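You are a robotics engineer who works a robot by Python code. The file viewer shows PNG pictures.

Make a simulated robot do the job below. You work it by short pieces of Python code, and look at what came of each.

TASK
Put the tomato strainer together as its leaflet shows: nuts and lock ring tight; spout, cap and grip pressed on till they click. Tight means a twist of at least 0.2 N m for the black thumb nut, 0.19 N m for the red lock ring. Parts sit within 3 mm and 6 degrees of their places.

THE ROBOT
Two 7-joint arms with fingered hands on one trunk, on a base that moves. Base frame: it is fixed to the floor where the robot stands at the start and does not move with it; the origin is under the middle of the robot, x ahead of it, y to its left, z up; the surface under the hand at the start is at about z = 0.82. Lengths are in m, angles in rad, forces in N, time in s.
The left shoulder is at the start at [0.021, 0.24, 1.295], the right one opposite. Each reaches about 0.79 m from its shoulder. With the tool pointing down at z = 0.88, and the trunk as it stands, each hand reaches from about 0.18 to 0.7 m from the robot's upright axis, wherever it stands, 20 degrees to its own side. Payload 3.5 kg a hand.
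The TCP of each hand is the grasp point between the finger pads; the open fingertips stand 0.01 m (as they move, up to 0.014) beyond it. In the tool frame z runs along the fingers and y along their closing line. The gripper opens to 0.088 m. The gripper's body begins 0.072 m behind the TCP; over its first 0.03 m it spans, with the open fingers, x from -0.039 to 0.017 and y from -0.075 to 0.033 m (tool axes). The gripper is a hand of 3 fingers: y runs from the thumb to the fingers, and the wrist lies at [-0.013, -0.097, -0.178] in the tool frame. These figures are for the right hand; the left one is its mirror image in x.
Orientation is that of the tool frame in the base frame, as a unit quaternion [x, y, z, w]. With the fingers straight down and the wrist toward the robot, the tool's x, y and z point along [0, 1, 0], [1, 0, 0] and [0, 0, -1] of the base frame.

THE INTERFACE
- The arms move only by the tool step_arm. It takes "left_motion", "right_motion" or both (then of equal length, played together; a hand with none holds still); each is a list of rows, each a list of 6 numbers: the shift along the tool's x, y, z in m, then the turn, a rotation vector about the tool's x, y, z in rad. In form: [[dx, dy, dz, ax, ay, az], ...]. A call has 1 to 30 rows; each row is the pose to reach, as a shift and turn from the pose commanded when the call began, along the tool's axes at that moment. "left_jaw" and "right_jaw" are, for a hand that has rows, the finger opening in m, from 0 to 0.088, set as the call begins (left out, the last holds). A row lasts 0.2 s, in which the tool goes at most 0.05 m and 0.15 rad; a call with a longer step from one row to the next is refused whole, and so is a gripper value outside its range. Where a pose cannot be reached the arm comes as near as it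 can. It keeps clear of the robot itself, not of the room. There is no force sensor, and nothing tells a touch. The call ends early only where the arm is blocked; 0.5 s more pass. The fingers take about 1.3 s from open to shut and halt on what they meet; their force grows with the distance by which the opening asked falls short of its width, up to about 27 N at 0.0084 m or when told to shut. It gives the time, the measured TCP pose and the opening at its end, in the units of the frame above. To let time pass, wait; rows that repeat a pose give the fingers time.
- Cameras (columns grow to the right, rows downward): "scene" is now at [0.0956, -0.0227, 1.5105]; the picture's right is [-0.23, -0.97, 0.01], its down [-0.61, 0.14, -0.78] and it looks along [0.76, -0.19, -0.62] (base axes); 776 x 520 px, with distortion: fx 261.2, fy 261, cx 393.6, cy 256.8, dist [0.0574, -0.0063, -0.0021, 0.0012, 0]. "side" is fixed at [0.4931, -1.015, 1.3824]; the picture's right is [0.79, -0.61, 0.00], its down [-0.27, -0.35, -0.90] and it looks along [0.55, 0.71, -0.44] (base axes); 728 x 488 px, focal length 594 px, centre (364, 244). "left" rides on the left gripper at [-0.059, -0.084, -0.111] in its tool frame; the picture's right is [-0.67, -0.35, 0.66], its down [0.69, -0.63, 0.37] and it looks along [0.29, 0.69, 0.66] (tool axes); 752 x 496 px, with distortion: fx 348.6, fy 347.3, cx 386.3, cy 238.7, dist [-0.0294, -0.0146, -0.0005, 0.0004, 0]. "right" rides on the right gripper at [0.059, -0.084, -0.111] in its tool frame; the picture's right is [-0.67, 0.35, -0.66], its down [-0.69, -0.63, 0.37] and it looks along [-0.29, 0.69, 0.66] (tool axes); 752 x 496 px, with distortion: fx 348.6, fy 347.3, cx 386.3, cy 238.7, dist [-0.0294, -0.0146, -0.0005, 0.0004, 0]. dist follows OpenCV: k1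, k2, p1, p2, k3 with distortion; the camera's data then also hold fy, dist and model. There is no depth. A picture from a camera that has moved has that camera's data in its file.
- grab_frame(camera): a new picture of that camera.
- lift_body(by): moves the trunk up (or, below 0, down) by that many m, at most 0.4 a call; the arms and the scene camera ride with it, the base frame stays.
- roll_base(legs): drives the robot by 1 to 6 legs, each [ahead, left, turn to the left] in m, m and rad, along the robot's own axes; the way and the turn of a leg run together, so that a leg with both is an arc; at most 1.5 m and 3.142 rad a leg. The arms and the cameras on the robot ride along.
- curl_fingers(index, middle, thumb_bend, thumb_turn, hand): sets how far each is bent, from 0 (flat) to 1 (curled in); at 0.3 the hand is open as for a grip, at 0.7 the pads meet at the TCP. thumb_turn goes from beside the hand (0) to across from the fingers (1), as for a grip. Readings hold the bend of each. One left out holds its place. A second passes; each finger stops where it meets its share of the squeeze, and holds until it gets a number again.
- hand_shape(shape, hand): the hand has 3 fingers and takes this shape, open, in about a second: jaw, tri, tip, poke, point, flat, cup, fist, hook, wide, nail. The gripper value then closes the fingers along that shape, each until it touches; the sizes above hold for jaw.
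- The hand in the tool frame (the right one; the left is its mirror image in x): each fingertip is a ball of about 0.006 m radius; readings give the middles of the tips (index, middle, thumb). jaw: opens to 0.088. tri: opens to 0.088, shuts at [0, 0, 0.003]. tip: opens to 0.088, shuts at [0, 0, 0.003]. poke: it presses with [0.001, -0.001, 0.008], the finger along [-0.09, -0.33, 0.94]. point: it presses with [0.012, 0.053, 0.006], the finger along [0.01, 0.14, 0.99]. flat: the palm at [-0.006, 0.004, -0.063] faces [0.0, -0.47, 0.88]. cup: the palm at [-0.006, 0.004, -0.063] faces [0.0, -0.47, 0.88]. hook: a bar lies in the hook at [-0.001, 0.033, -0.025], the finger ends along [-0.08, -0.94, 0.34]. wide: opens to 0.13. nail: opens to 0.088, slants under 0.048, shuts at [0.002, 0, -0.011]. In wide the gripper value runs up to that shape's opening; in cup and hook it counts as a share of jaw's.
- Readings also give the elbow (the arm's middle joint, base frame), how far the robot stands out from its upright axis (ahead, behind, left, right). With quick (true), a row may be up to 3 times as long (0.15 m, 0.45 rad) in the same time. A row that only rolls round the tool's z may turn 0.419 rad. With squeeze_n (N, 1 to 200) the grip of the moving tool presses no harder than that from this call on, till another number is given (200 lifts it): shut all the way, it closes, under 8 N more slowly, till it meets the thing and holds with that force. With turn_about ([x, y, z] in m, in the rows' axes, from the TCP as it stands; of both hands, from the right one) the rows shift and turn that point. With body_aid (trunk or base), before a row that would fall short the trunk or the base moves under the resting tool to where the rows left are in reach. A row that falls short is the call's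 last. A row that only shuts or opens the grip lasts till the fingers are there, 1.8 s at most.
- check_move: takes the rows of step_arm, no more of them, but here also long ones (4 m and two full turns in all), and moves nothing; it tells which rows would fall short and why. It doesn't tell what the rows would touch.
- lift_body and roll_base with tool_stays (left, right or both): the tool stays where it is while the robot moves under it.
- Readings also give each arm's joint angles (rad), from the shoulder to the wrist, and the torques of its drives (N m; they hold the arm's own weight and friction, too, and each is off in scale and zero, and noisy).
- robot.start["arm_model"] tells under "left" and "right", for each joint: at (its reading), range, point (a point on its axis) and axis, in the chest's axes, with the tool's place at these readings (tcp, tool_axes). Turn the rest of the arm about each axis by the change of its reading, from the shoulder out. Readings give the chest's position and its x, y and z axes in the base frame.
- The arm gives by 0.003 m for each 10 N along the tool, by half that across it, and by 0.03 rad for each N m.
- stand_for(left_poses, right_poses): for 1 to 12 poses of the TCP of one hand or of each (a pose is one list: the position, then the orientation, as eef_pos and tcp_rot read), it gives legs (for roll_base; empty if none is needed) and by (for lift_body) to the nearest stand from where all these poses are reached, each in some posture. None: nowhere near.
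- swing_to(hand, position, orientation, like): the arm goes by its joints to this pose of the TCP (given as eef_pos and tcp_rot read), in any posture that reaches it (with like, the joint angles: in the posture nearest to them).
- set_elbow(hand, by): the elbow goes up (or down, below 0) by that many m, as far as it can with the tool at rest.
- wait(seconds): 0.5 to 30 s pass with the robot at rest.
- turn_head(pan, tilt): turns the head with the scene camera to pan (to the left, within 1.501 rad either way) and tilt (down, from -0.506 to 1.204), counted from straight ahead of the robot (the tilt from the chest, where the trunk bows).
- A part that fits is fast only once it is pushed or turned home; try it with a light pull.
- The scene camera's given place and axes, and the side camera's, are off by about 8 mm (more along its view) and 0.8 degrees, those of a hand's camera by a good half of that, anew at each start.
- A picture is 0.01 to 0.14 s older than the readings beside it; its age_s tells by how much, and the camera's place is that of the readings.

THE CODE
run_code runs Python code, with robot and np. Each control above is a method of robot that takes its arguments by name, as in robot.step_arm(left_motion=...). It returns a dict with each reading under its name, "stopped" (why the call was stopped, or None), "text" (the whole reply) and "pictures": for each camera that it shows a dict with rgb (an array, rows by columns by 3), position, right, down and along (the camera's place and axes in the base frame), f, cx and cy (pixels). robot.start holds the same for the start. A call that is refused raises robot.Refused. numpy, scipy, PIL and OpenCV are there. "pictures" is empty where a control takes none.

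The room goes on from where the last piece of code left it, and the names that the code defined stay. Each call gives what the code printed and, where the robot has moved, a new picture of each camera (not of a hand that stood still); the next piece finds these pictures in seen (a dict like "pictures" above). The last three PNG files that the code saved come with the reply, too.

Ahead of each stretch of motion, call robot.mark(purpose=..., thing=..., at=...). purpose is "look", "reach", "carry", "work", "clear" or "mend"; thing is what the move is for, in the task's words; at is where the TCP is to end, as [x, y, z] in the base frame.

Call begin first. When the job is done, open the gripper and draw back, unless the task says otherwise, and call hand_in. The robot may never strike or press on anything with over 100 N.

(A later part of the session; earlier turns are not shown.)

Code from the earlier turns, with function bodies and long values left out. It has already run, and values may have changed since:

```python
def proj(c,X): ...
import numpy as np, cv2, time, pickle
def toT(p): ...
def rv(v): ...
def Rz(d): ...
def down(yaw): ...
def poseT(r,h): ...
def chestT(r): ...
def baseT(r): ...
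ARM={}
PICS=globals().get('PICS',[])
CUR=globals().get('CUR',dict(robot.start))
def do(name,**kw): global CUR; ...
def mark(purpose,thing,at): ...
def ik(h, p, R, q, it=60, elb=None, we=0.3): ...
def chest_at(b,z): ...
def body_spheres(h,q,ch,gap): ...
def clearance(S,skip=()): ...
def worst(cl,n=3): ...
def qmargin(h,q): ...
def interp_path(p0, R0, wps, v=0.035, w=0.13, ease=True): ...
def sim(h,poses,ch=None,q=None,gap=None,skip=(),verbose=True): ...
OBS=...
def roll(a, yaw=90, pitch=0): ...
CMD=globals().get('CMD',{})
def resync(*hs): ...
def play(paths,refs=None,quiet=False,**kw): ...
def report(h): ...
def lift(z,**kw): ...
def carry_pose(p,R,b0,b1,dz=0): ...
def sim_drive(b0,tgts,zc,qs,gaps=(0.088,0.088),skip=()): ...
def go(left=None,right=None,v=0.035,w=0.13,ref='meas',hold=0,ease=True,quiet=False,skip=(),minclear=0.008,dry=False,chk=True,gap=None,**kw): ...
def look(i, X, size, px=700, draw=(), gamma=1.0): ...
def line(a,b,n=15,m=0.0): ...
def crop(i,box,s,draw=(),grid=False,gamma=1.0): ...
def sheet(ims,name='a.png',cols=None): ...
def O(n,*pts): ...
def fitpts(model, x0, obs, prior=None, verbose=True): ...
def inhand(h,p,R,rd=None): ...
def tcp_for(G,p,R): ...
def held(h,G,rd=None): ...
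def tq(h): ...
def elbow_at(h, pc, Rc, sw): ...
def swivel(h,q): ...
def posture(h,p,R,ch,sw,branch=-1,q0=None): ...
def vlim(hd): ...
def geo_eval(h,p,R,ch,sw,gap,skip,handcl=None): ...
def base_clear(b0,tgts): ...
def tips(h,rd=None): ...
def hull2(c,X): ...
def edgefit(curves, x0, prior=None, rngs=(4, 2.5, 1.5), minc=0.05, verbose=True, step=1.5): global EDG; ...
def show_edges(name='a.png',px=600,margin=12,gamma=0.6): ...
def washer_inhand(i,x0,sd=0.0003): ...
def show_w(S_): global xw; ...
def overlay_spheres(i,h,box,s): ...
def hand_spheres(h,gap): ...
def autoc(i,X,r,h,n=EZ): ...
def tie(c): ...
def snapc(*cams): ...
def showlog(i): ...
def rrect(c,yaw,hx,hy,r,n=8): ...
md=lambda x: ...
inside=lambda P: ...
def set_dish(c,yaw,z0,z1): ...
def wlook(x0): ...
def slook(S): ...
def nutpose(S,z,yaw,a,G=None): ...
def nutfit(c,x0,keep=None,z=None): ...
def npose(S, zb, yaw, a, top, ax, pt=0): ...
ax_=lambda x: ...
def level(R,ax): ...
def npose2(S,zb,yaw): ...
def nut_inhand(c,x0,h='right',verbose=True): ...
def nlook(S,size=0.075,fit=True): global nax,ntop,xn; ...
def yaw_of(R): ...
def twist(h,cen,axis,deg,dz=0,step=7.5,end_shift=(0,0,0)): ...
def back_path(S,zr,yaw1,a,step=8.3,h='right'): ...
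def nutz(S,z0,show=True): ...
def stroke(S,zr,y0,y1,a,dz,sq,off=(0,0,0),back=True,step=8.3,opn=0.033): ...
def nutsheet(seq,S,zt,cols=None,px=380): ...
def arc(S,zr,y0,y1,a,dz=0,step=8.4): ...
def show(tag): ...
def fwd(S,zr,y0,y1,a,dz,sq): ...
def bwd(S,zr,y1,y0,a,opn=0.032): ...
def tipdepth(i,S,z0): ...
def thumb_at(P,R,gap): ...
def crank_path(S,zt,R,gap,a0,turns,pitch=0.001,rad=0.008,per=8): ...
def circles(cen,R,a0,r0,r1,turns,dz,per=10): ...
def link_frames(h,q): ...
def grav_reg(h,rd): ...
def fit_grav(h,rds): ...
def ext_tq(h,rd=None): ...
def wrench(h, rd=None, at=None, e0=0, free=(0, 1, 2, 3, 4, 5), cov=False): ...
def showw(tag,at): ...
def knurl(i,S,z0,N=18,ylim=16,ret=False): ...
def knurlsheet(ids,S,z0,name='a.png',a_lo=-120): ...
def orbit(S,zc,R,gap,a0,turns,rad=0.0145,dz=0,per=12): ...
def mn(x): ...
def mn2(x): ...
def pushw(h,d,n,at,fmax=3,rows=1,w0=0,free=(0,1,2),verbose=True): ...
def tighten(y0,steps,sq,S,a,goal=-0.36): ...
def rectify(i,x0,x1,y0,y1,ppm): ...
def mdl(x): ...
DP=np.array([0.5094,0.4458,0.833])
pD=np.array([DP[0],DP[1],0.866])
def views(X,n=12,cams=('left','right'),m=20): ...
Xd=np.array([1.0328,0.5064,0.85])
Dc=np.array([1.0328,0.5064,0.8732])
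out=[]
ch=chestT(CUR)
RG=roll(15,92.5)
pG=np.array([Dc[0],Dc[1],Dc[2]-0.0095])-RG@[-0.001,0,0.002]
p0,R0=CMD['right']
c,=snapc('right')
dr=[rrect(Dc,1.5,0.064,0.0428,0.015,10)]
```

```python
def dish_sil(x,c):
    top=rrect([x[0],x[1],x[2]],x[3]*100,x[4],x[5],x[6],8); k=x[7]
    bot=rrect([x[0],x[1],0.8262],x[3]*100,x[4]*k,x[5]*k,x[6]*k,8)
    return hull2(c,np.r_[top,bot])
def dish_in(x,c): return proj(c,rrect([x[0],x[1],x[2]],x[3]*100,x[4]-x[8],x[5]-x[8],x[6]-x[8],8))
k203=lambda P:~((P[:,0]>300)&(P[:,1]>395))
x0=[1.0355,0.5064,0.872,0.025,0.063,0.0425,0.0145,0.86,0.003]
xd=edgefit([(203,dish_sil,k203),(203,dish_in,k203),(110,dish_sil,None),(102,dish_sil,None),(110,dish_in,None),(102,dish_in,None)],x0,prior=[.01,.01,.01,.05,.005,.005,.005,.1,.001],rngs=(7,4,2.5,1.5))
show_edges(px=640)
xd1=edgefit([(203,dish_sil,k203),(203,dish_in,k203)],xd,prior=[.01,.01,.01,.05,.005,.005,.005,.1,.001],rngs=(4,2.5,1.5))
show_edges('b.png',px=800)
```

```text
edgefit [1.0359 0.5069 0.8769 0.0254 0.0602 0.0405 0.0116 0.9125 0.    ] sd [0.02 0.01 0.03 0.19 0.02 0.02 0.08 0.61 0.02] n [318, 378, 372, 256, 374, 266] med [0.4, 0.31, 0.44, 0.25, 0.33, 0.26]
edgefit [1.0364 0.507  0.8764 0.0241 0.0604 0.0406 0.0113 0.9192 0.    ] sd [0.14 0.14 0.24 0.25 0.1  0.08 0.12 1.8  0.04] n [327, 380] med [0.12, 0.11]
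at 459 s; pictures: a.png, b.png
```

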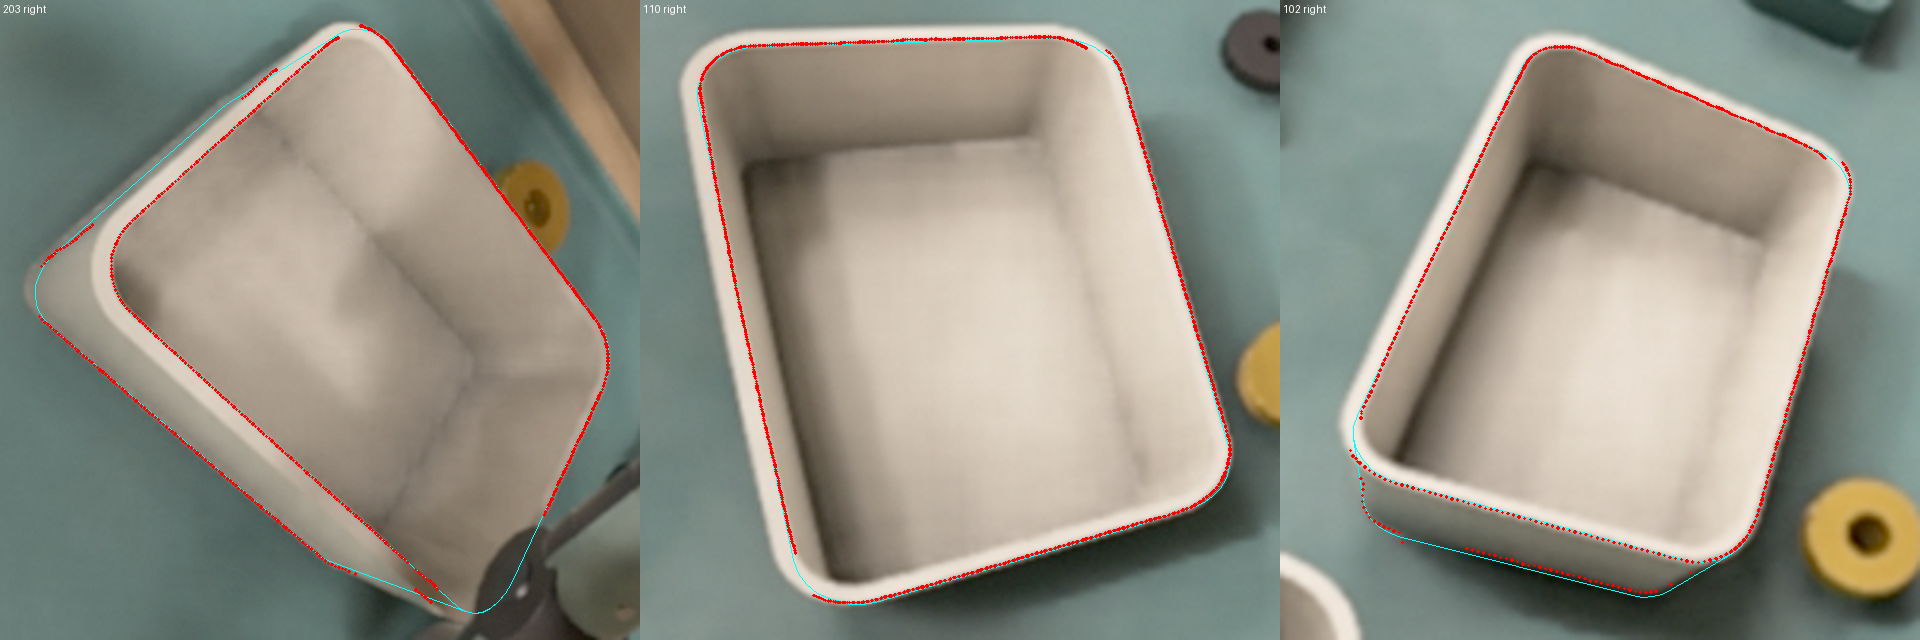

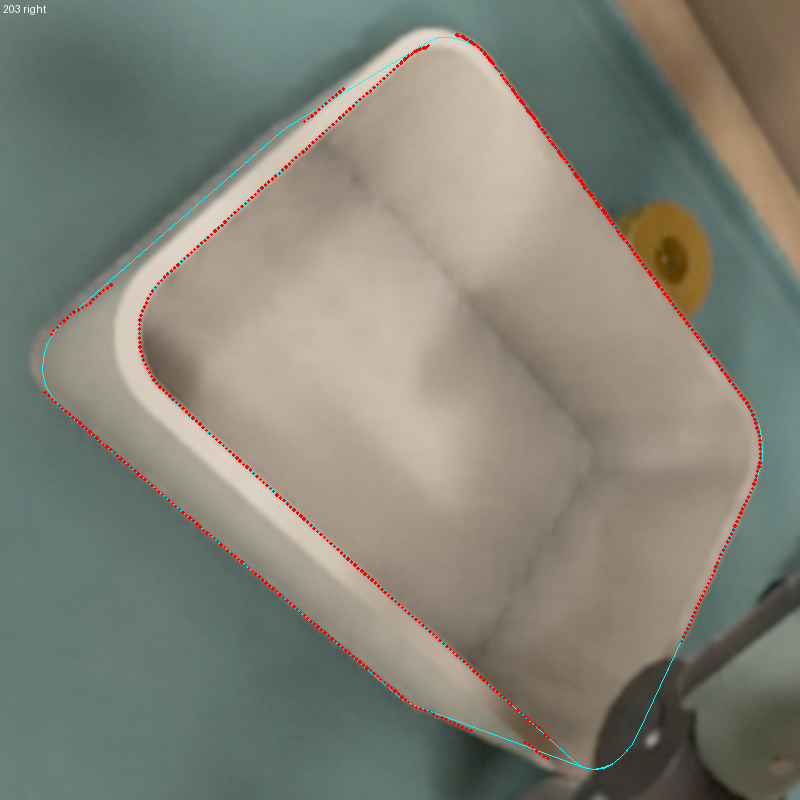

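```python
obs=[('o',o) for o in O('b',(115,330),(250,167),(400,40),(440,28),(480,46),(600,201),(740,390),(762,450),(720,560),(690,625),(160,430),(300,548))]
obs+=[('i',o) for o in O('b',(139,335),(250,197),(350,108),(300,507),(450,637),(200,420))]
obs+=[('b',o) for o in O('b',(31,365),(100,440),(250,568),(380,680),(100,277),(200,192))]
obs+=[('o',o) for o in O('a',(680,90),(730,32),(900,26),(1060,26),(1122,65),(1180,270),(1232,460),(1200,508),(1030,560),(860,604),(775,555),(728,320),(1545,33),(1700,86),(1835,145),(1852,185),(1805,350),(1755,530),(1700,565),(1520,523),(1343,430),(1425,240))]
obs+=[('i',o) for o in O('a',(700,90),(900,40),(745,330),(1020,545))]
obs+=[('b',o) for o in O('a',(1500,558),(1645,597))]
cl=lambda P:np.r_[P,P[:1]]
def mdl(x):
    return dict(o=cl(rrect(x[:3],x[3]*100,x[4],x[5],x[6])),i=cl(rrect(x[:3],x[3]*100,x[4]-x[8],x[5]-x[8],x[6]-x[8])),b=cl(rrect([x[0],x[1],0.8262],x[3]*100,x[4]-x[7],x[5]-x[9],x[6]-0.004)))
xd=fitpts(mdl,[1.0355,0.5064,0.875,0.025,0.063,0.0425,0.0145,0.005,0.003,0.005],obs)
M=mdl(xd)
sheet([look(i,Xd,0.19,640,draw=[np.vstack([line(P[k],P[k+1],max(1,int(np.linalg.norm(P[k+1]-P[k])/0.003))) for k in range(len(P)-1)]) for P in M.values()]) for i in (203,103,21,110,127,102)],'a.png',3)
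```

```text
fit [1.0346 0.5057 0.8771 0.0274 0.0623 0.0421 0.0138 0.0069 0.0033 0.006 ] sd [0.08 0.09 0.17 1.02 0.1  0.09 0.3  0.17 0.12 0.16] res [-0.8  0.  -1.2 -1.2 -0.4  0.1 -0.4 -0.3 -0.5 -0.5  2.8  1.8  0.   0.2 -0.2 -0.3 -1.3  0.2  0.5 -0.7 -0.2  0.4 -0.1 -0.6 -0.2  1.1  1.   0.2  1.  -0.   0.1
  0.4  0.3 -1.2 -0.2 -0.6  0.5  0.4  1.1  0.  -0.4  0.4  0.5  1.  -0.4 -0.2 -0.1  0.7  1.4 -0.1 -0.2  1.2]
at 459 s; pictures: a.png
```

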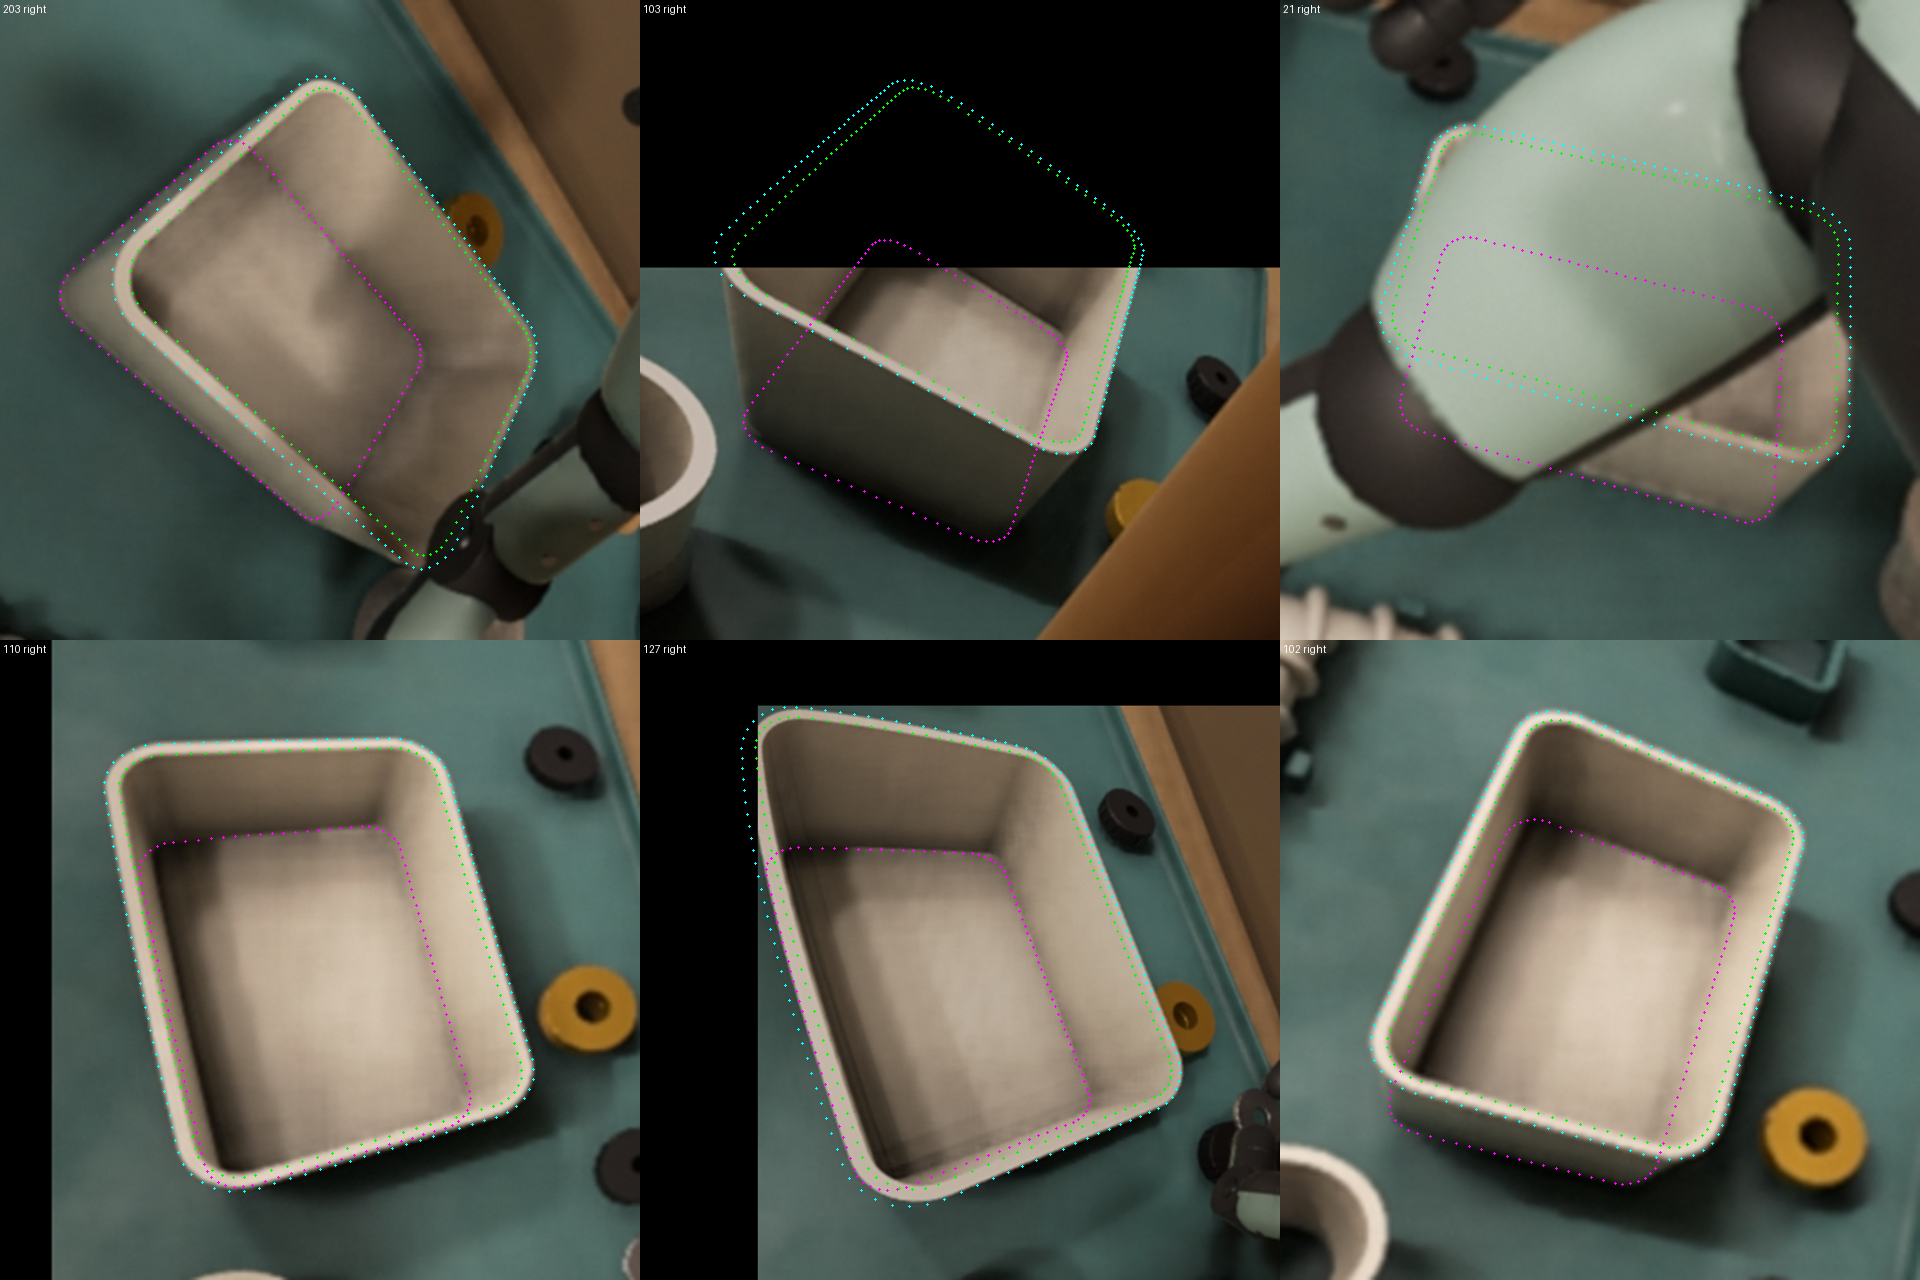

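```python
DM=dict(hx=0.0623,hy=0.0421,r=0.0138,h=0.0507,bx=0.0555,by=0.036)
Dc=np.array([1.0346,0.5057,0.877]); RG=roll(15,92.7); pG=np.array([Dc[0],Dc[1],Dc[2]-0.010])-RG@[-0.001,0,0.002]+[0,0.0015,0.001]
mark('reach','white dish',pG)
go(right=[(pG+[0,0,0.02],RG),(pG,RG)],ref='cmd',v=0.02,right_jaw=0.102,skip=('dish',))
print(tips('right'))
t0=tq('right')
play({'right':[CMD['right']]*2},right_jaw=0.0,squeeze_n=10)
print(CUR['right_fingertips'],tips('right'),np.round(wrench('right',free=(0,1,2))[:3],1))
c,=snapc('right')
```

```text
right n 5 err 0.0000 margin j1 0.26 | q [-0.84  0.19  0.95  2.01  0.67 -1.46  1.04] elb [1.164 0.17  1.051] | bush/finger 20 tray/finger 32 auger/thumb 36 table/finger 39
right t 460.3 [1.0331 0.5046 0.868 ] dp [-0.  -2.5 -1.7] dr [ 0.  2. -3.] gap 0.1023 elb [1.161 0.167 1.052] q [-0.84  0.18  0.96  2.02  0.67 -1.46  1.04] chz 1.240
[[1.026  0.5605 0.8692]
 [1.039  0.5625 0.8705]
 [1.0352 0.4461 0.871 ]]
right t 461.7 [1.0331 0.5048 0.8703] dp [ 0.  -2.3  0.6] dr [ 5.  1. -2.] gap 0.0843 elb [1.161 0.167 1.052] q [-0.84  0.18  0.96  2.03  0.67 -1.46  1.04] chz 1.240
[[0.0052, 0.0477, 0.0033], [-0.0087, 0.0437, 0.0029], [-0.0002, -0.05, 0.0014]] [[1.0268 0.5523 0.866 ]
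 [1.0403 0.5489 0.87  ]
 [1.0359 0.4549 0.8688]] [ 0.2 -0.8 -1.9]
pics [('right', 204)]
at 462 s; pictures: scene, right, side
```

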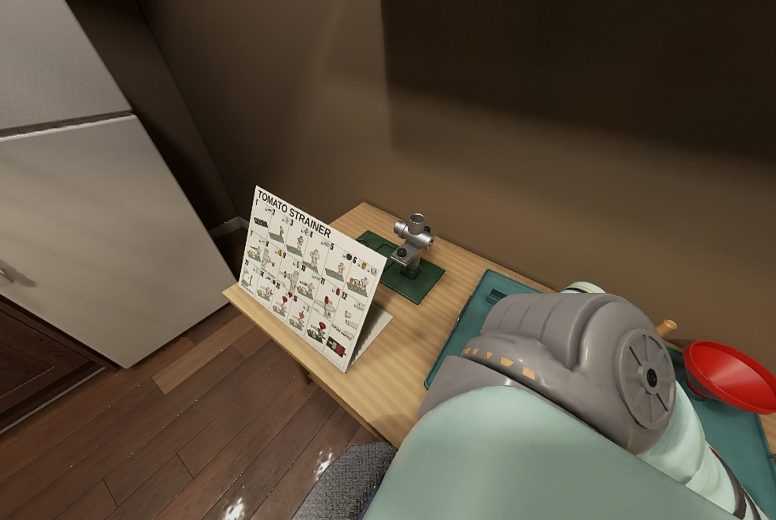

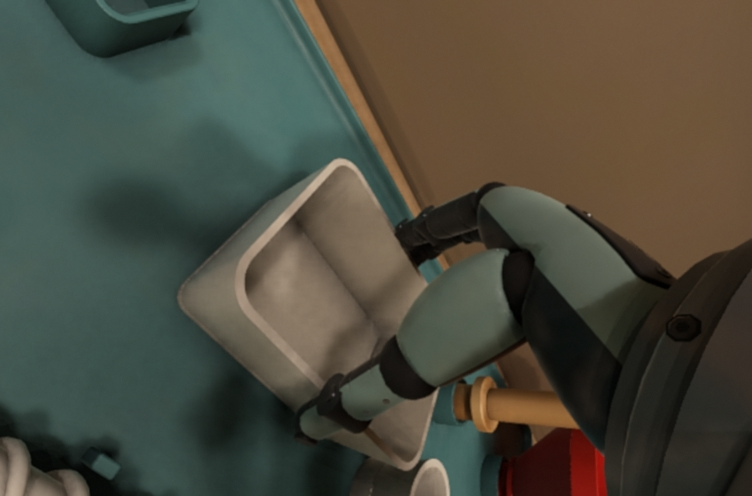

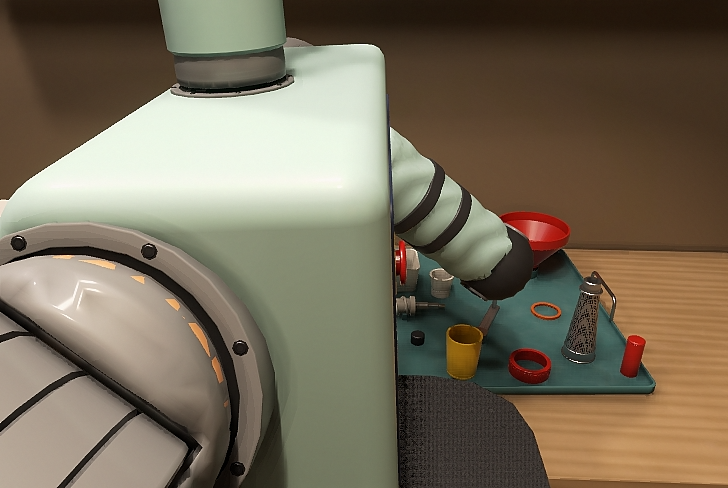

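```python
mark('carry','white dish',[DP[0],DP[1],0.874])
for k in list(OBS):
    if k.startswith('dish'): del OBS[k]
p,R=CMD['right']
play({'right':[(p+[0,0,d],R) for d in (0.004,0.012,0.022,0.03)]})
c,=snapc('right'); print(CUR['right_fingertips'],np.round(wrench('right',free=(0,1,2))[:3],1))
def dish_curves(p,R):
    f=lambda z,hx,hy,r: cl(rrect([0,0,z],0,hx,hy,r))@R.T+p
    return dict(o=f(0,DM['hx'],DM['hy'],DM['r']),i=f(0,DM['hx']-0.0033,DM['hy']-0.0033,DM['r']-0.0033),b=f(-DM['h'],DM['bx'],DM['by'],0.0098))
def dense(P,d=0.003): return np.vstack([line(P[k],P[k+1],max(2,int(np.linalg.norm(P[k+1]-P[k])/d)))[:-1] for k in range(len(P)-1)])
Gd=inhand('right',Dc,Rz(2.7),PICS[204]['rd'])
sheet([crop(i,(150,130,510,490),2.5,draw=[dense(P) for P in dish_curves(*held('right',Gd,PICS[i]['rd'])).values()]) for i in (204,205)],'a.png')
```

```text
right t 463.0 [1.0331 0.5049 0.8996] dp [ 0.  -2.2 -0.1] dr [ 0.  2. -3.] gap 0.0849 elb [1.17  0.171 1.064] q [-0.87  0.2   1.    2.09  0.77 -1.55  1.06] chz 1.240
pics [('right', 205)]
[[0.0046, 0.0474, 0.0029], [-0.0095, 0.0444, 0.0041], [0.0006, -0.0497, 0.0022]] [ 0.2 -0.9  2.1]
at 463 s; pictures: scene, right, side, a.png
```

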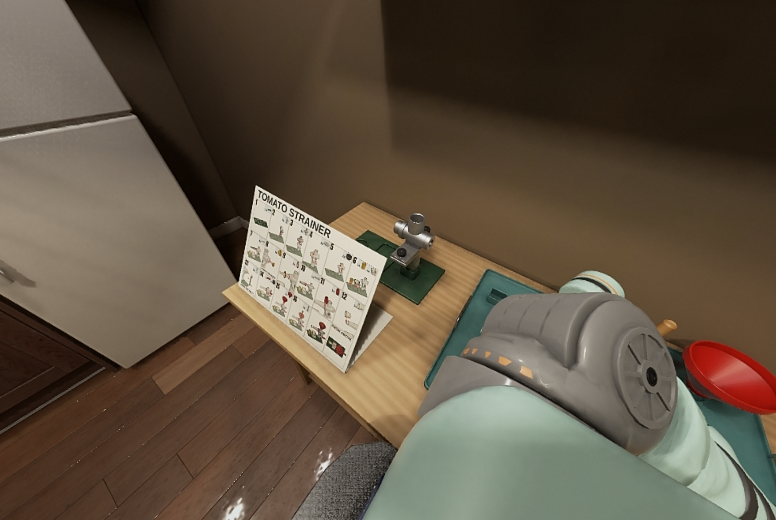

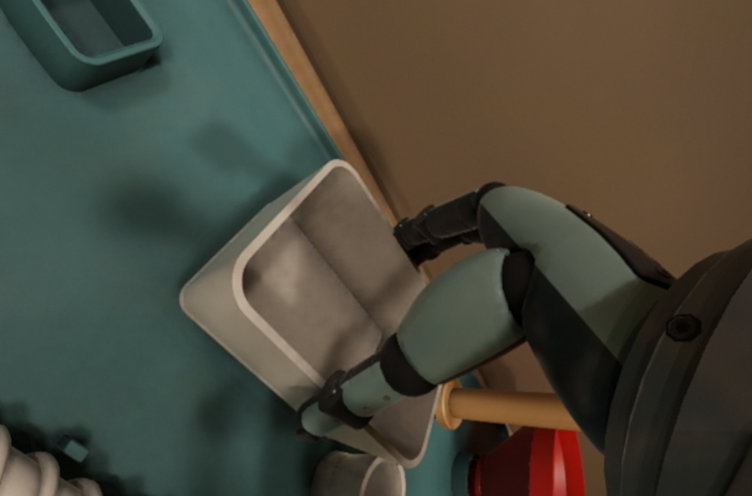

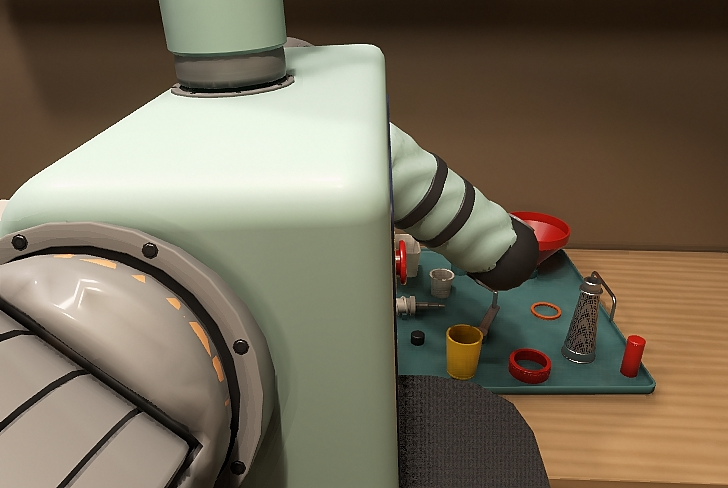

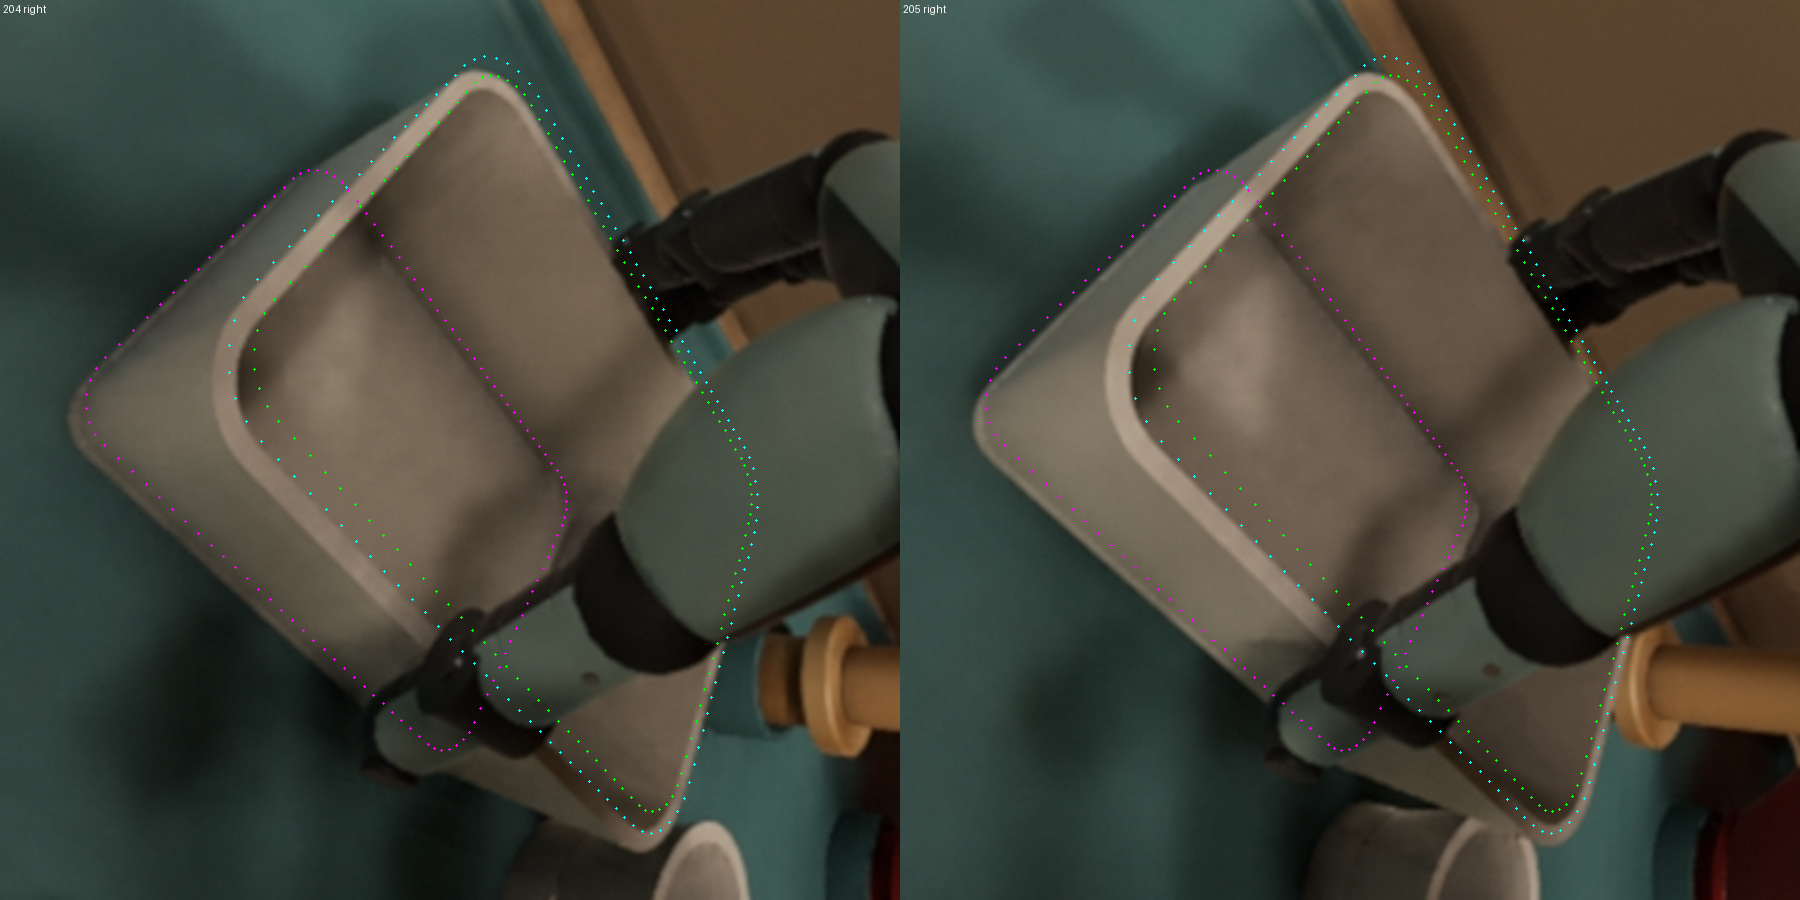

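```python
def fit_held(h,curves,G0,obs,prior=(0.01,)*3+(0.2,)*3,verbose=True):
    i=obs[0][1][0]; rd=PICS[i]['rd']
    def mdl(x): return curves(*held(h,(G0[0]+x[:3],rv(x[3:6])@G0[1]),rd))
    x=fitpts(mdl,np.zeros(6),obs,prior=list(prior),verbose=verbose); G=(G0[0]+x[:3],rv(x[3:6])@G0[1]); p,R=held(h,G,rd)
    if verbose: print('in hand',G[0],'world',p,'axes',np.round(R.T,3).tolist())
    return G
obs=[('o',o) for o in O('a',(1106,380),(1135,305),(1230,205),(1345,80),(1372,71),(1410,92),(1470,185),(1150,478),(1250,574),(1550,846),(1583,815),(1610,700))]
obs+=[('i',o) for o in O('a',(1131,385),(1160,310),(1260,205),(1370,90),(1170,466),(1270,562),(1548,825))]
obs+=[('b',o) for o in O('a',(973,420),(1050,326),(1150,230),(1040,502),(1150,597),(1240,672))]
Gd=fit_held('right',dish_curves,Gd,obs)
# carry plan
p,R=CMD['right']; b0=baseT(CUR); b1=np.array([0.28,-0.122,180.])
up=np.array([1.02,0.49,1.0]); q,_,_,_=sim('right',interp_path(p,R,[(up,R)]))
pl,Rl=carry_pose(up,R,b0,b1,0.13); ch=chest_at(b1,1.37); print(pl)
Pf=tcp_for(Gd,[DP[0],DP[1],0.833+0.0507],Rz(-90)); print(Pf, yaw_of(Pf[1]))
q,e=ik('right',ch[1].T@(pl-ch[0]),ch[1].T@Rl,q); print(np.round(q,2),swivel('right',q))
for sw in (None,85,100):
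    q1=q if sw is None else posture('right',pl,Rl,ch,sw,q0=q)[0]
    path=interp_path(pl,Rl,[(np.array([0.44,0.45,1.08]),roll(15,40)),(Pf[0]+[-0.03,0,0.12],Pf[1]),(Pf[0]+[-0.02,0,0.03],Pf[1]),(Pf[0]+[0,0,0.012],Pf[1]),Pf])
    q2,_,_,_=sim('right',path,ch,q1); print(swivel('right',q2))
```

```text
fit [-0.0003 -0.0023  0.0015 -0.0146 -0.0243 -0.0084] sd [0.06 0.1  0.19 2.47 2.19 2.33] res [-0.8 -0.5 -0.4  0.8  0.2 -0.3 -1.  -0.5 -0.1  0.4  1.  -1.2 -0.4  1.3  0.1  0.2  1.2  0.8  0.6  2.   0.2 -0.4 -0.7 -0.8 -1.7]
in hand [-0.0031 -0.0009 -0.0048] world [1.0355 0.5051 0.9042] axes [[0.998, 0.06, 0.023], [-0.06, 0.998, 0.008], [-0.023, -0.009, 1.0]]
right n 4 err 0.0000 margin j1 0.19 | q [-0.96  0.32  1.18  2.3   1.14 -1.92  1.28] elb [1.19  0.199 1.098] | bush/finger 67 auger/thumb 71 tray/finger 79 table/finger 86
[0.3528 0.4892 1.13  ]
(array([0.5103, 0.4477, 0.8783]), array([[ 0.0132,  0.9999, -0.0095],
       [ 0.9722, -0.015 , -0.2336],
       [-0.2337, -0.0062, -0.9723]])) 359.1377039565976
[-0.97  0.36  1.14  2.32  1.14 -2.04  1.35] 63
right n 18 err 0.0175 margin j1 0.02 | q [-0.96  0.61  0.47  1.3   1.32 -1.82  2.76] elb [0.507 0.269 1.229] | hTube/finger 6 hCollar/finger 21 postP/finger 23 postS/finger 25
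102
right n 18 err 0.0175 margin j1 0.02 | q [-0.96  0.61  0.47  1.3   1.32 -1.82  2.76] elb [0.507 0.269 1.229] | hTube/finger 6 hCollar/finger 21 postP/finger 23 postS/finger 25
102
right n 18 err 0.0175 margin j1 0.02 | q [-0.96  0.61  0.47  1.3   1.32 -1.82  2.76] elb [0.507 0.269 1.229] | hTube/finger 6 hCollar/finger 21 postP/finger 23 postS/finger 25
102
at 463 s; pictures: none, as the robot has not moved
```

```python
def simv(h,path,ch,q,gap=None,skip=(),every=1):
    c,C=ch; gap=CUR[h+'_finger_gap'] if gap is None else gap
    for k,(p,R) in enumerate(path):
        q,e=ik(h,C.T@(p-c),C.T@R,q)
        if k%every==0 or k==len(path)-1: m=qmargin(h,q); print(k,np.round(p,3),'e %.3f'%e,np.round(q,2),'m j%d %.2f'%(m.argmin()+1,m.min()),'sw',swivel(h,q),worst(clearance(body_spheres(h,q,ch,gap),skip),2))
    return q
for U1 in (0.28,0.32):
    b1=np.array([U1,-0.122,180.]); ch=chest_at(b1,1.37)
    up=np.array([0.98,0.50,0.99]); Ru=roll(15,80); p,R=CMD['right']; q,_,_,_=sim('right',interp_path(p,R,[(up,Ru)]))
    pl,Rl=carry_pose(up,Ru,b0,b1,0.13); q,e=ik('right',ch[1].T@(pl-ch[0]),ch[1].T@Rl,q)
    path=interp_path(pl,Rl,[(np.array([0.39,0.46,1.03]),roll(15,25)),(Pf[0]+[-0.04,0,0.10],Pf[1]),(Pf[0]+[-0.025,0,0.04],Pf[1]),(Pf[0]+[0,0,0.015],Pf[1]),Pf])
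    simv('right',path,ch,q,every=2)
```

```text
right n 5 err 0.0000 margin j4 0.27 | q [-0.67  0.39  1.15  2.25  1.17 -2.4   1.64] elb [1.124 0.239 1.041] | bush/finger 62 auger/thumb 68 tray/finger 73 table/finger 80
0 [0.318 0.497 1.114] e 0.000 [-0.63  0.4   1.11  2.24  1.16 -2.57  1.76] m j4 0.27 sw 48 leaflet/upper 4 wall/finger 111
2 [0.339 0.486 1.089] e 0.000 [-0.53  0.31  1.13  2.19  1.11 -2.75  1.97] m j6 0.12 sw 39 leaflet/upper -14 wall/finger 121
4 [0.36  0.475 1.065] e 0.000 [-0.41  0.23  1.22  2.11  0.99 -2.84  2.08] m j6 0.02 sw 30 leaflet/upper -16 wall/finger 135
6 [0.381 0.464 1.04 ] e 0.000 [-0.29  0.18  1.34  2.02  0.82 -2.84  2.14] m j6 0.02 sw 21 leaflet/fore -20 hTube/finger 127
8 [0.417 0.456 1.012] e 0.000 [-0.29  0.17  1.43  1.89  0.8  -2.83  2.3 ] m j6 0.03 sw 21 leaflet/fore -23 hTube/finger 83
10 [0.464 0.449 0.983] e 0.000 [-0.35  0.18  1.5   1.73  0.83 -2.77  2.47] m j6 0.09 sw 24 leaflet/fore -25 hTube/finger 34
12 [0.485 0.448 0.92 ] e 0.000 [-0.54  0.21  1.26  1.51  0.84 -2.42  2.51] m j6 0.44 sw 45 leaflet/fore -17 hTube/finger 11
14 [0.51  0.448 0.878] e 0.000 [-0.61  0.25  1.14  1.32  0.77 -2.12  2.42] m j1 0.54 sw 54 leaflet/fore -13 hTube/finger 12
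right n 5 err 0.0000 margin j4 0.27 | q [-0.67  0.39  1.15  2.25  1.17 -2.4   1.64] elb [1.124 0.239 1.041] | bush/finger 62 auger/thumb 68 tray/finger 73 table/finger 80
0 [0.355 0.497 1.114] e 0.000 [-0.62  0.4   1.1   2.24  1.16 -2.58  1.77] m j4 0.27 sw 45 leaflet/upper 3 wall/finger 111
2 [0.366 0.486 1.089] e 0.000 [-0.48  0.32  1.12  2.18  1.13 -2.82  2.01] m j6 0.05 sw 36 leaflet/upper -21 wall/finger 121
4 [0.376 0.475 1.065] e 0.000 [-0.28  0.22  1.24  2.11  0.85 -2.84  2.  ] m j6 0.02 sw 21 leaflet/upper -22 wall/finger 135
6 [0.386 0.464 1.04 ] e 0.000 [-0.16  0.18  1.33  2.01  0.67 -2.84  2.09] m j6 0.02 sw 15 leaflet/fore -26 hTube/finger 123
8 [0.417 0.456 1.012] e 0.000 [-0.15  0.17  1.44  1.9   0.64 -2.83  2.25] m j6 0.03 sw 12 leaflet/fore -29 hTube/finger 83
10 [0.464 0.449 0.983] e 0.000 [-0.19  0.18  1.54  1.76  0.67 -2.79  2.42] m j6 0.07 sw 15 leaflet/fore -34 hTube/finger 34
12 [0.485 0.448 0.92 ] e 0.000 [-0.39  0.18  1.33  1.55  0.75 -2.52  2.52] m j6 0.34 sw 33 leaflet/fore -30 hTube/finger 11
14 [0.51  0.448 0.878] e 0.000 [-0.5   0.22  1.2   1.38  0.71 -2.24  2.47] m j7 0.54 sw 45 leaflet/fore -28 hTube/finger 12
at 463 s; pictures: none, as the robot has not moved
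```

```python
def swmap(h,poses,ch,q0,sws=range(40,131,10),gap=None,skip=(),armonly=True):
    gap=CUR[h+'_finger_gap'] if gap is None else gap; c,C=ch
    Q={sw:q0.copy() for sw in sws}
    print('   '+' '*24+''.join('%9d'%s for s in sws))
    for p,R in poses:
        pc,Rc=C.T@(p-c),C.T@R; row=''
        for sw in sws:
            q,e=ik(h,pc,Rc,Q[sw],it=40,elb=elbow_at(h,pc,Rc,sw)); Q[sw]=q
            m=qmargin(h,q); S=body_spheres(h,q,ch,gap); cl_=min(v[0] for v in clearance(S[39:] if armonly else S,skip).values())
            bad=e>1e-3 or abs(swivel(h,q)-sw)>6
            row+='      xj%d'%(m.argmin()+1) if bad else ' %d:%2.0f/%3.0f'%(m.argmin()+1,min(m.min(),0.99)*100,min(cl_,0.099)*1e3)
        print(np.round(p,2),'%4.0f'%yaw_of(R),row)
    return Q
qn=np.array(CUR['right_joint angles'])
for b1,zc in (([0.28,-0.122,180.],1.38),([0.30,-0.16,180.],1.36),([0.27,-0.16,165.],1.37)):
    ch=chest_at(b1,zc); print(b1)
    poses=[(np.array([0.20,0.50,1.11]),roll(15,90)),(np.array([0.25,0.50,1.09]),roll(15,70)),(np.array([0.30,0.49,1.05]),roll(15,50)),(np.array([0.36,0.47,1.01]),roll(15,30)),(np.array([0.42,0.46,0.97]),roll(15,12)),(Pf[0]+[-0.04,0,0.05],Pf[1]),Pf]
    _=swmap('right',poses,ch,qn)
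```

```text
[0.28, -0.122, 180.0]
                                  40       50       60       70       80       90      100      110      120      130
[0.2  0.5  1.11]   90  6:33/  1 4:35/ 35 4:36/ 73 4:36/ 99 1:31/ 99 1:19/ 99 1: 7/ 99      xj1      xj1      xj1
[0.25 0.5  1.09]   70  6:11/ -7 6:10/ 24 6:17/ 61 6:29/ 99 1:29/ 99 1:18/ 99 1: 7/ 99 1: 2/ 99      xj1      xj1
[0.3  0.49 1.05]   50  6: 2/-20      xj6 6: 2/ 43 6:15/ 77 7:23/ 99 1:20/ 99 1:11/ 99 1: 2/ 99      xj1      xj1
[0.36 0.47 1.01]   30  6: 2/-10      xj6 6: 2/ 37 7: 3/ 54 7: 2/ 90 7: 2/ 99 7: 2/ 99 1: 3/ 99      xj1      xj1
[0.42 0.46 0.97]   12  6:14/ -8 6:11/  3 7:10/ 19 7: 4/ 41 7: 2/ 54      xj7      xj7      xj7      xj1      xj1
[0.47 0.45 0.93]  359  6:41/-14 7:35/ -2 7:23/ 14 7:15/ 33 7: 9/ 55 7: 5/ 80 7: 3/ 99 7: 2/ 99 7: 2/ 99 1: 2/ 99
[0.51 0.45 0.88]  359  2:61/-23 1:60/-14 1:51/ -1 1:43/ 15 1:35/ 32 1:29/ 51 1:23/ 71 1:19/ 90 1:15/ 99 1:14/ 99
[0.3, -0.16, 180.0]
                                  40       50       60       70       80       90      100      110      120      130
[0.2  0.5  1.11]   90  6:35/ -2 6:39/ 30 6:47/ 66 1:46/ 99 1:35/ 99 1:22/ 99 1: 8/ 99 1: 2/ 99      xj1      xj1
[0.25 0.5  1.09]   70  6:11/ -9 6:13/ 21 6:21/ 55 6:34/ 93 1:33/ 99 1:22/ 99 1: 9/ 99 1: 2/ 99      xj1      xj1
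[0.3  0.49 1.05]   50       xj6      xj6 6: 2/ 36 6:18/ 72 7:30/ 99 1:24/ 99 1:13/ 99 1: 3/ 99      xj1      xj1
[0.36 0.47 1.01]   30       xj6      xj7      xj7 7: 2/ 50 7: 5/ 84 7: 7/ 99 7: 9/ 99 1: 5/ 99 1: 2/ 99      xj1
[0.42 0.46 0.97]   12  6: 2/-16 6: 2/  2 7: 2/ 13      xj7      xj7 7: 2/ 99 7: 2/ 99 7: 4/ 99 1: 3/ 99      xj1
[0.47 0.45 0.93]  359  6:31/-20 7:25/ -8 7:16/  9 7:10/ 28 7: 6/ 49 7: 5/ 74 7: 4/ 99 7: 5/ 99 7: 7/ 99 1: 5/ 99
[0.51 0.45 0.88]  359  7:70/-28 7:59/-19 7:49/ -7 7:42/  9 7:35/ 27 7:31/ 45 1:27/ 65 1:23/ 83 1:20/ 99 1:18/ 99
[0.27, -0.16, 165.0]
                                  40       50       60       70       80       90      100      110      120      130
[0.2  0.5  1.11]   90  6:39/ 11 6:43/ 43 6:50/ 78 4:59/ 99 4:60/ 99 4:60/ 99 4:60/ 99 1:60/ 99 1:54/ 99 1:33/ 99
[0.25 0.5  1.09]   70  6:15/  4 6:17/ 34 6:25/ 68 6:36/ 99 6:50/ 99 7:60/ 99 7:59/ 99 1:56/ 99 1:52/ 99 1: 2/ 99
[0.3  0.49 1.05]   50       xj6      xj6 6: 5/ 49 6:20/ 84 7:28/ 99 7:28/ 99 7:29/ 99 7:30/ 99 7:32/ 99      xj1
[0.36 0.47 1.01]   30       xj6      xj7      xj7      xj7 7: 2/ 99 7: 4/ 99 7: 6/ 99 7: 9/ 99 7:12/ 99      xj1
[0.42 0.46 0.97]   12  6: 2/-11      xj6      xj6      xj7      xj7      xj7      xj7 7: 2/ 99 7: 4/ 99 7: 8/ 99
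[0.47 0.45 0.93]  359  7:29/-13 7:17/  0 7: 8/ 16 7: 3/ 33 7: 2/ 42      xj7      xj7 7: 2/ 99 7: 3/ 99 7: 6/ 99
[0.51 0.45 0.88]  359  7:61/-22 7:51/-12 7:42/  1 7:35/ 17 7:29/ 35 7:25/ 52 7:23/ 71 7:21/ 88 7:21/ 99 7:22/ 99
at 463 s; pictures: none, as the robot has not moved
```

```python
def best_sw(h,p,R,ch,sws,q0,gap=None,skip=()):
    c,C=ch; pc,Rc=C.T@(p-c),C.T@R; out=[]; gap=CUR[h+'_finger_gap'] if gap is None else gap; q=q0.copy()
    for sw in sws:
        q,e=ik(h,pc,Rc,q,it=40,elb=elbow_at(h,pc,Rc,sw))
        if e>1e-3: q=q0.copy(); continue
        cl_=min(v[0] for v in clearance(body_spheres(h,q,ch,gap)[39:],skip).values()); m=qmargin(h,q)
        out.append((round(float(min(m.min(),(cl_-0.01)*8,(q[3]-0.55))),2),int(swivel(h,q)),'j%d'%(m.argmin()+1)))
    return max(out) if out else (-1,0,'')
qs=np.array([-0.7,0.6,0.4,1.3,1.2,-1.9,2.6]); res=[]
poses=[(np.array([0.42,0.46,1.02]),roll(15,35)),(np.array([0.46,0.45,0.97]),roll(15,15)),(Pf[0]+[-0.03,0,0.04],Rz(5)@Pf[1]),Pf]
for hd in (180,170,160,150):
    for U in (0.14,0.2,0.26):
        for z in (1.30,1.34,1.38):
            ch=chest_at([U,vlim(hd),hd],z); r=[best_sw('right',p,R,ch,(80,95,110),qs) for p,R in poses]
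            res.append((min(a[0] for a in r),hd,U,z,r))
res.sort(key=lambda a:-a[0])
for r in res[:10]: print(r)
```

```text
(0.35, 150, 0.14, 1.3, [(0.47, 81, 'j1'), (0.44, 96, 'j1'), (0.42, 111, 'j7'), (0.35, 111, 'j7')])
(0.33, 160, 0.2, 1.38, [(0.43, 81, 'j1'), (0.41, 81, 'j7'), (0.35, 96, 'j7'), (0.33, 111, 'j7')])
(0.29, 160, 0.2, 1.34, [(0.36, 81, 'j1'), (0.33, 81, 'j7'), (0.29, 96, 'j7'), (0.39, 111, 'j7')])
(0.29, 150, 0.2, 1.34, [(0.49, 81, 'j7'), (0.31, 111, 'j7'), (0.29, 111, 'j7'), (0.39, 111, 'j7')])
(0.28, 160, 0.14, 1.34, [(0.28, 81, 'j1'), (0.37, 81, 'j1'), (0.38, 96, 'j1'), (0.38, 111, 'j1')])
(0.24, 160, 0.2, 1.3, [(0.3, 81, 'j1'), (0.26, 81, 'j7'), (0.24, 111, 'j1'), (0.34, 111, 'j7')])
(0.24, 150, 0.14, 1.34, [(0.55, 81, 'j1'), (0.49, 96, 'j7'), (0.47, 111, 'j7'), (0.24, 111, 'j7')])
(0.24, 150, 0.2, 1.3, [(0.45, 96, 'j7'), (0.29, 111, 'j7'), (0.24, 111, 'j7'), (0.33, 111, 'j7')])
(0.22, 170, 0.2, 1.38, [(0.22, 81, 'j1'), (0.29, 81, 'j1'), (0.29, 96, 'j1'), (0.38, 96, 'j1')])
(0.22, 170, 0.26, 1.38, [(0.3, 81, 'j1'), (0.22, 81, 'j7'), (0.24, 81, 'j7'), (0.3, 96, 'j7')])
at 463 s; pictures: none, as the robot has not moved
```

```python
b0=baseT(CUR); b1=np.array([0.24,-0.152,170.]); zc=CUR['chest position'][2]; ch=chest_at(b1,1.38)
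pl,Rl=np.array([0.30,0.49,1.125]),roll(15,76)
up,Ru=carry_pose(pl,Rl,b1,b0,zc-1.38); print(up,yaw_of(Ru))
p,R=CMD['right']; q,_,_,_=sim('right',interp_path(p,R,[(up,Ru)])); print(swivel('right',q))
print(poseT(CUR,'left'),np.round(CUR['left_joint angles'],2), toT(CUR['left_elbow']))
ql=np.array(CUR['left_joint angles'])
for sw in (60,75,85):
    q1=posture('right',pl,Rl,ch,sw,q0=q)[0]; print('sw',sw,np.round(q1,2))
    sim_drive(b0,[b1],1.38,[ql,q1])
path=interp_path(pl,Rl,poses[:3]+[(Pf[0]+[0,0,0.015],Pf[1]),Pf])
_=simv('right',path,ch,q1,every=2)
base_clear(b0,[b1])
```

```text
[0.8946 0.5203 0.9852] 86.54761760218253
right n 6 err 0.0000 margin j1 0.31 | q [-0.44  0.51  1.04  2.15  1.1  -2.49  1.62] elb [1.056 0.278 1.017] | bush/finger 61 auger/thumb 68 tray/finger 71 table/finger 78
39
(array([ 0.4752, -0.3853,  1.122 ]), array([[-0.1643, -0.96  , -0.2268],
       [-0.9709,  0.1168,  0.2091],
       [-0.1742,  0.2546, -0.9512]])) [ 0.68  1.43 -0.48  2.19  1.33 -1.12  1.25] [ 0.8113 -0.647   1.227 ]
sw 60 [-0.67  0.71  0.85  2.12  1.25 -2.45  1.91]
drive left fridge/finger 105 table/thumb 640 leaflet/thumb 643 strut/thumb 664
drive right leaflet/upper 63 hNeck/thumb 70 wall/finger 89 hCollar/thumb 101
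sw 75 [-0.84  0.87  0.79  2.11  1.31 -2.28  2.02]
drive left fridge/finger 105 table/thumb 640 leaflet/thumb 643 strut/thumb 664
drive right hNeck/thumb 70 wall/finger 89 hCollar/thumb 101 hTube/thumb 103
sw 85 [-0.96  0.97  0.76  2.1   1.33 -2.14  2.07]
drive left fridge/finger 105 table/thumb 640 leaflet/thumb 643 strut/thumb 664
drive right hNeck/thumb 70 wall/finger 89 hCollar/thumb 101 hTube/thumb 103
0 [0.31  0.487 1.116] e 0.000 [-0.97  0.96  0.74  2.09  1.33 -2.16  2.13] m j1 0.18 sw 84 wall/finger 120 leaflet/upper 159
2 [0.351 0.477 1.08 ] e 0.000 [-0.98  0.89  0.68  2.02  1.33 -2.21  2.33] m j1 0.18 sw 87 wall/finger 130 leaflet/upper 145
4 [0.393 0.467 1.044] e 0.000 [-0.97  0.83  0.63  1.92  1.33 -2.22  2.48] m j1 0.18 sw 87 hTube/finger 125 leaflet/upper 131
6 [0.429 0.458 1.008] e 0.000 [-0.94  0.77  0.6   1.78  1.34 -2.22  2.61] m j1 0.21 sw 90 hTube/finger 74 hCollar/finger 95
8 [0.457 0.451 0.973] e 0.000 [-0.88  0.73  0.58  1.6   1.36 -2.21  2.72] m j1 0.27 sw 87 hTube/finger 41 hCollar/finger 61
10 [0.484 0.448 0.915] e 0.000 [-0.77  0.68  0.55  1.33  1.25 -2.05  2.7 ] m j7 0.30 sw 87 hTube/finger 13 hCollar/finger 33
12 [0.51  0.448 0.878] e 0.000 [-0.7   0.68  0.53  1.09  1.15 -1.87  2.59] m j7 0.42 sw 87 hTube/finger 12 postP/finger 24
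base margin -0.002
at 463 s; pictures: none, as the robot has not moved
```

```python
def elbow_to(h,sw,tol=0.02):
    c,C=chestT(CUR); p,R=poseT(CUR,h); e=c+C@elbow_at(h,C.T@(p-c),C.T@R,sw); by=e[2]-CUR[h+'_elbow'][2]
    print('swivel now',swivel(h,np.array(CUR[h+'_joint angles'])),'elbow by %.3f'%by)
    if abs(by)>tol:
        r=do('set_elbow',hand=h,by=float(by)); resync(h); report(h); print('swivel',swivel(h,np.array(CUR[h+'_joint angles'])))
go(right=[(p+[-0.02,0,0.04],R),(up,Ru)],ref='cmd',v=0.03,squeeze_n=12)
r=lift(1.38); print(r['stopped'],CUR['chest position']); report('right')
elbow_to('right',78)
c,=snapc('right'); print(CUR['right_fingertips'])
sheet([crop(c,(150,130,510,490),2.5,draw=[dense(P) for P in dish_curves(*held('right',Gd,c['rd'])).values()])],'a.png')
```

```text
right n 7 err 0.0000 margin j1 0.29 | q [-0.5   0.54  1.01  2.15  1.14 -2.47  1.69] elb [1.069 0.285 1.031] | bush/finger 63 auger/thumb 70 tray/finger 75 table/finger 82
right t 465.5 [0.8959 0.5199 0.983 ] dp [ 1.4 -0.4 -2.2] dr [ 3. -4.  2.] gap 0.0784 elb [1.067 0.283 1.031] q [-0.5   0.53  1.01  2.15  1.12 -2.46  1.67] chz 1.239
None [0.6766, -0.7205, 1.3803]
right t 467.7 [0.8944 0.5195 1.1215] dp [0. 0. 0.] dr [0. 0. 0.] gap 0.0784 elb [0.908 0.223 1.099] q [ 0.08  0.27  1.33  2.15  0.42 -2.3   0.83] chz 1.380
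swivel now 0 elbow by 0.188
right t 469.4 [0.8958 0.52   1.122 ] dp [0. 0. 0.] dr [0. 0. 0.] gap 0.0845 elb [1.13  0.342 1.291] q [-0.92  0.9   0.8   2.12  1.3  -2.16  2.02] chz 1.378
swivel 81
pics [('right', 206)]
[[0.004, 0.0455, 0.0024], [-0.0104, 0.0439, 0.0043], [-0.0011, -0.0491, 0.0013]]
at 469 s; pictures: scene, right, left, side, a.png
```

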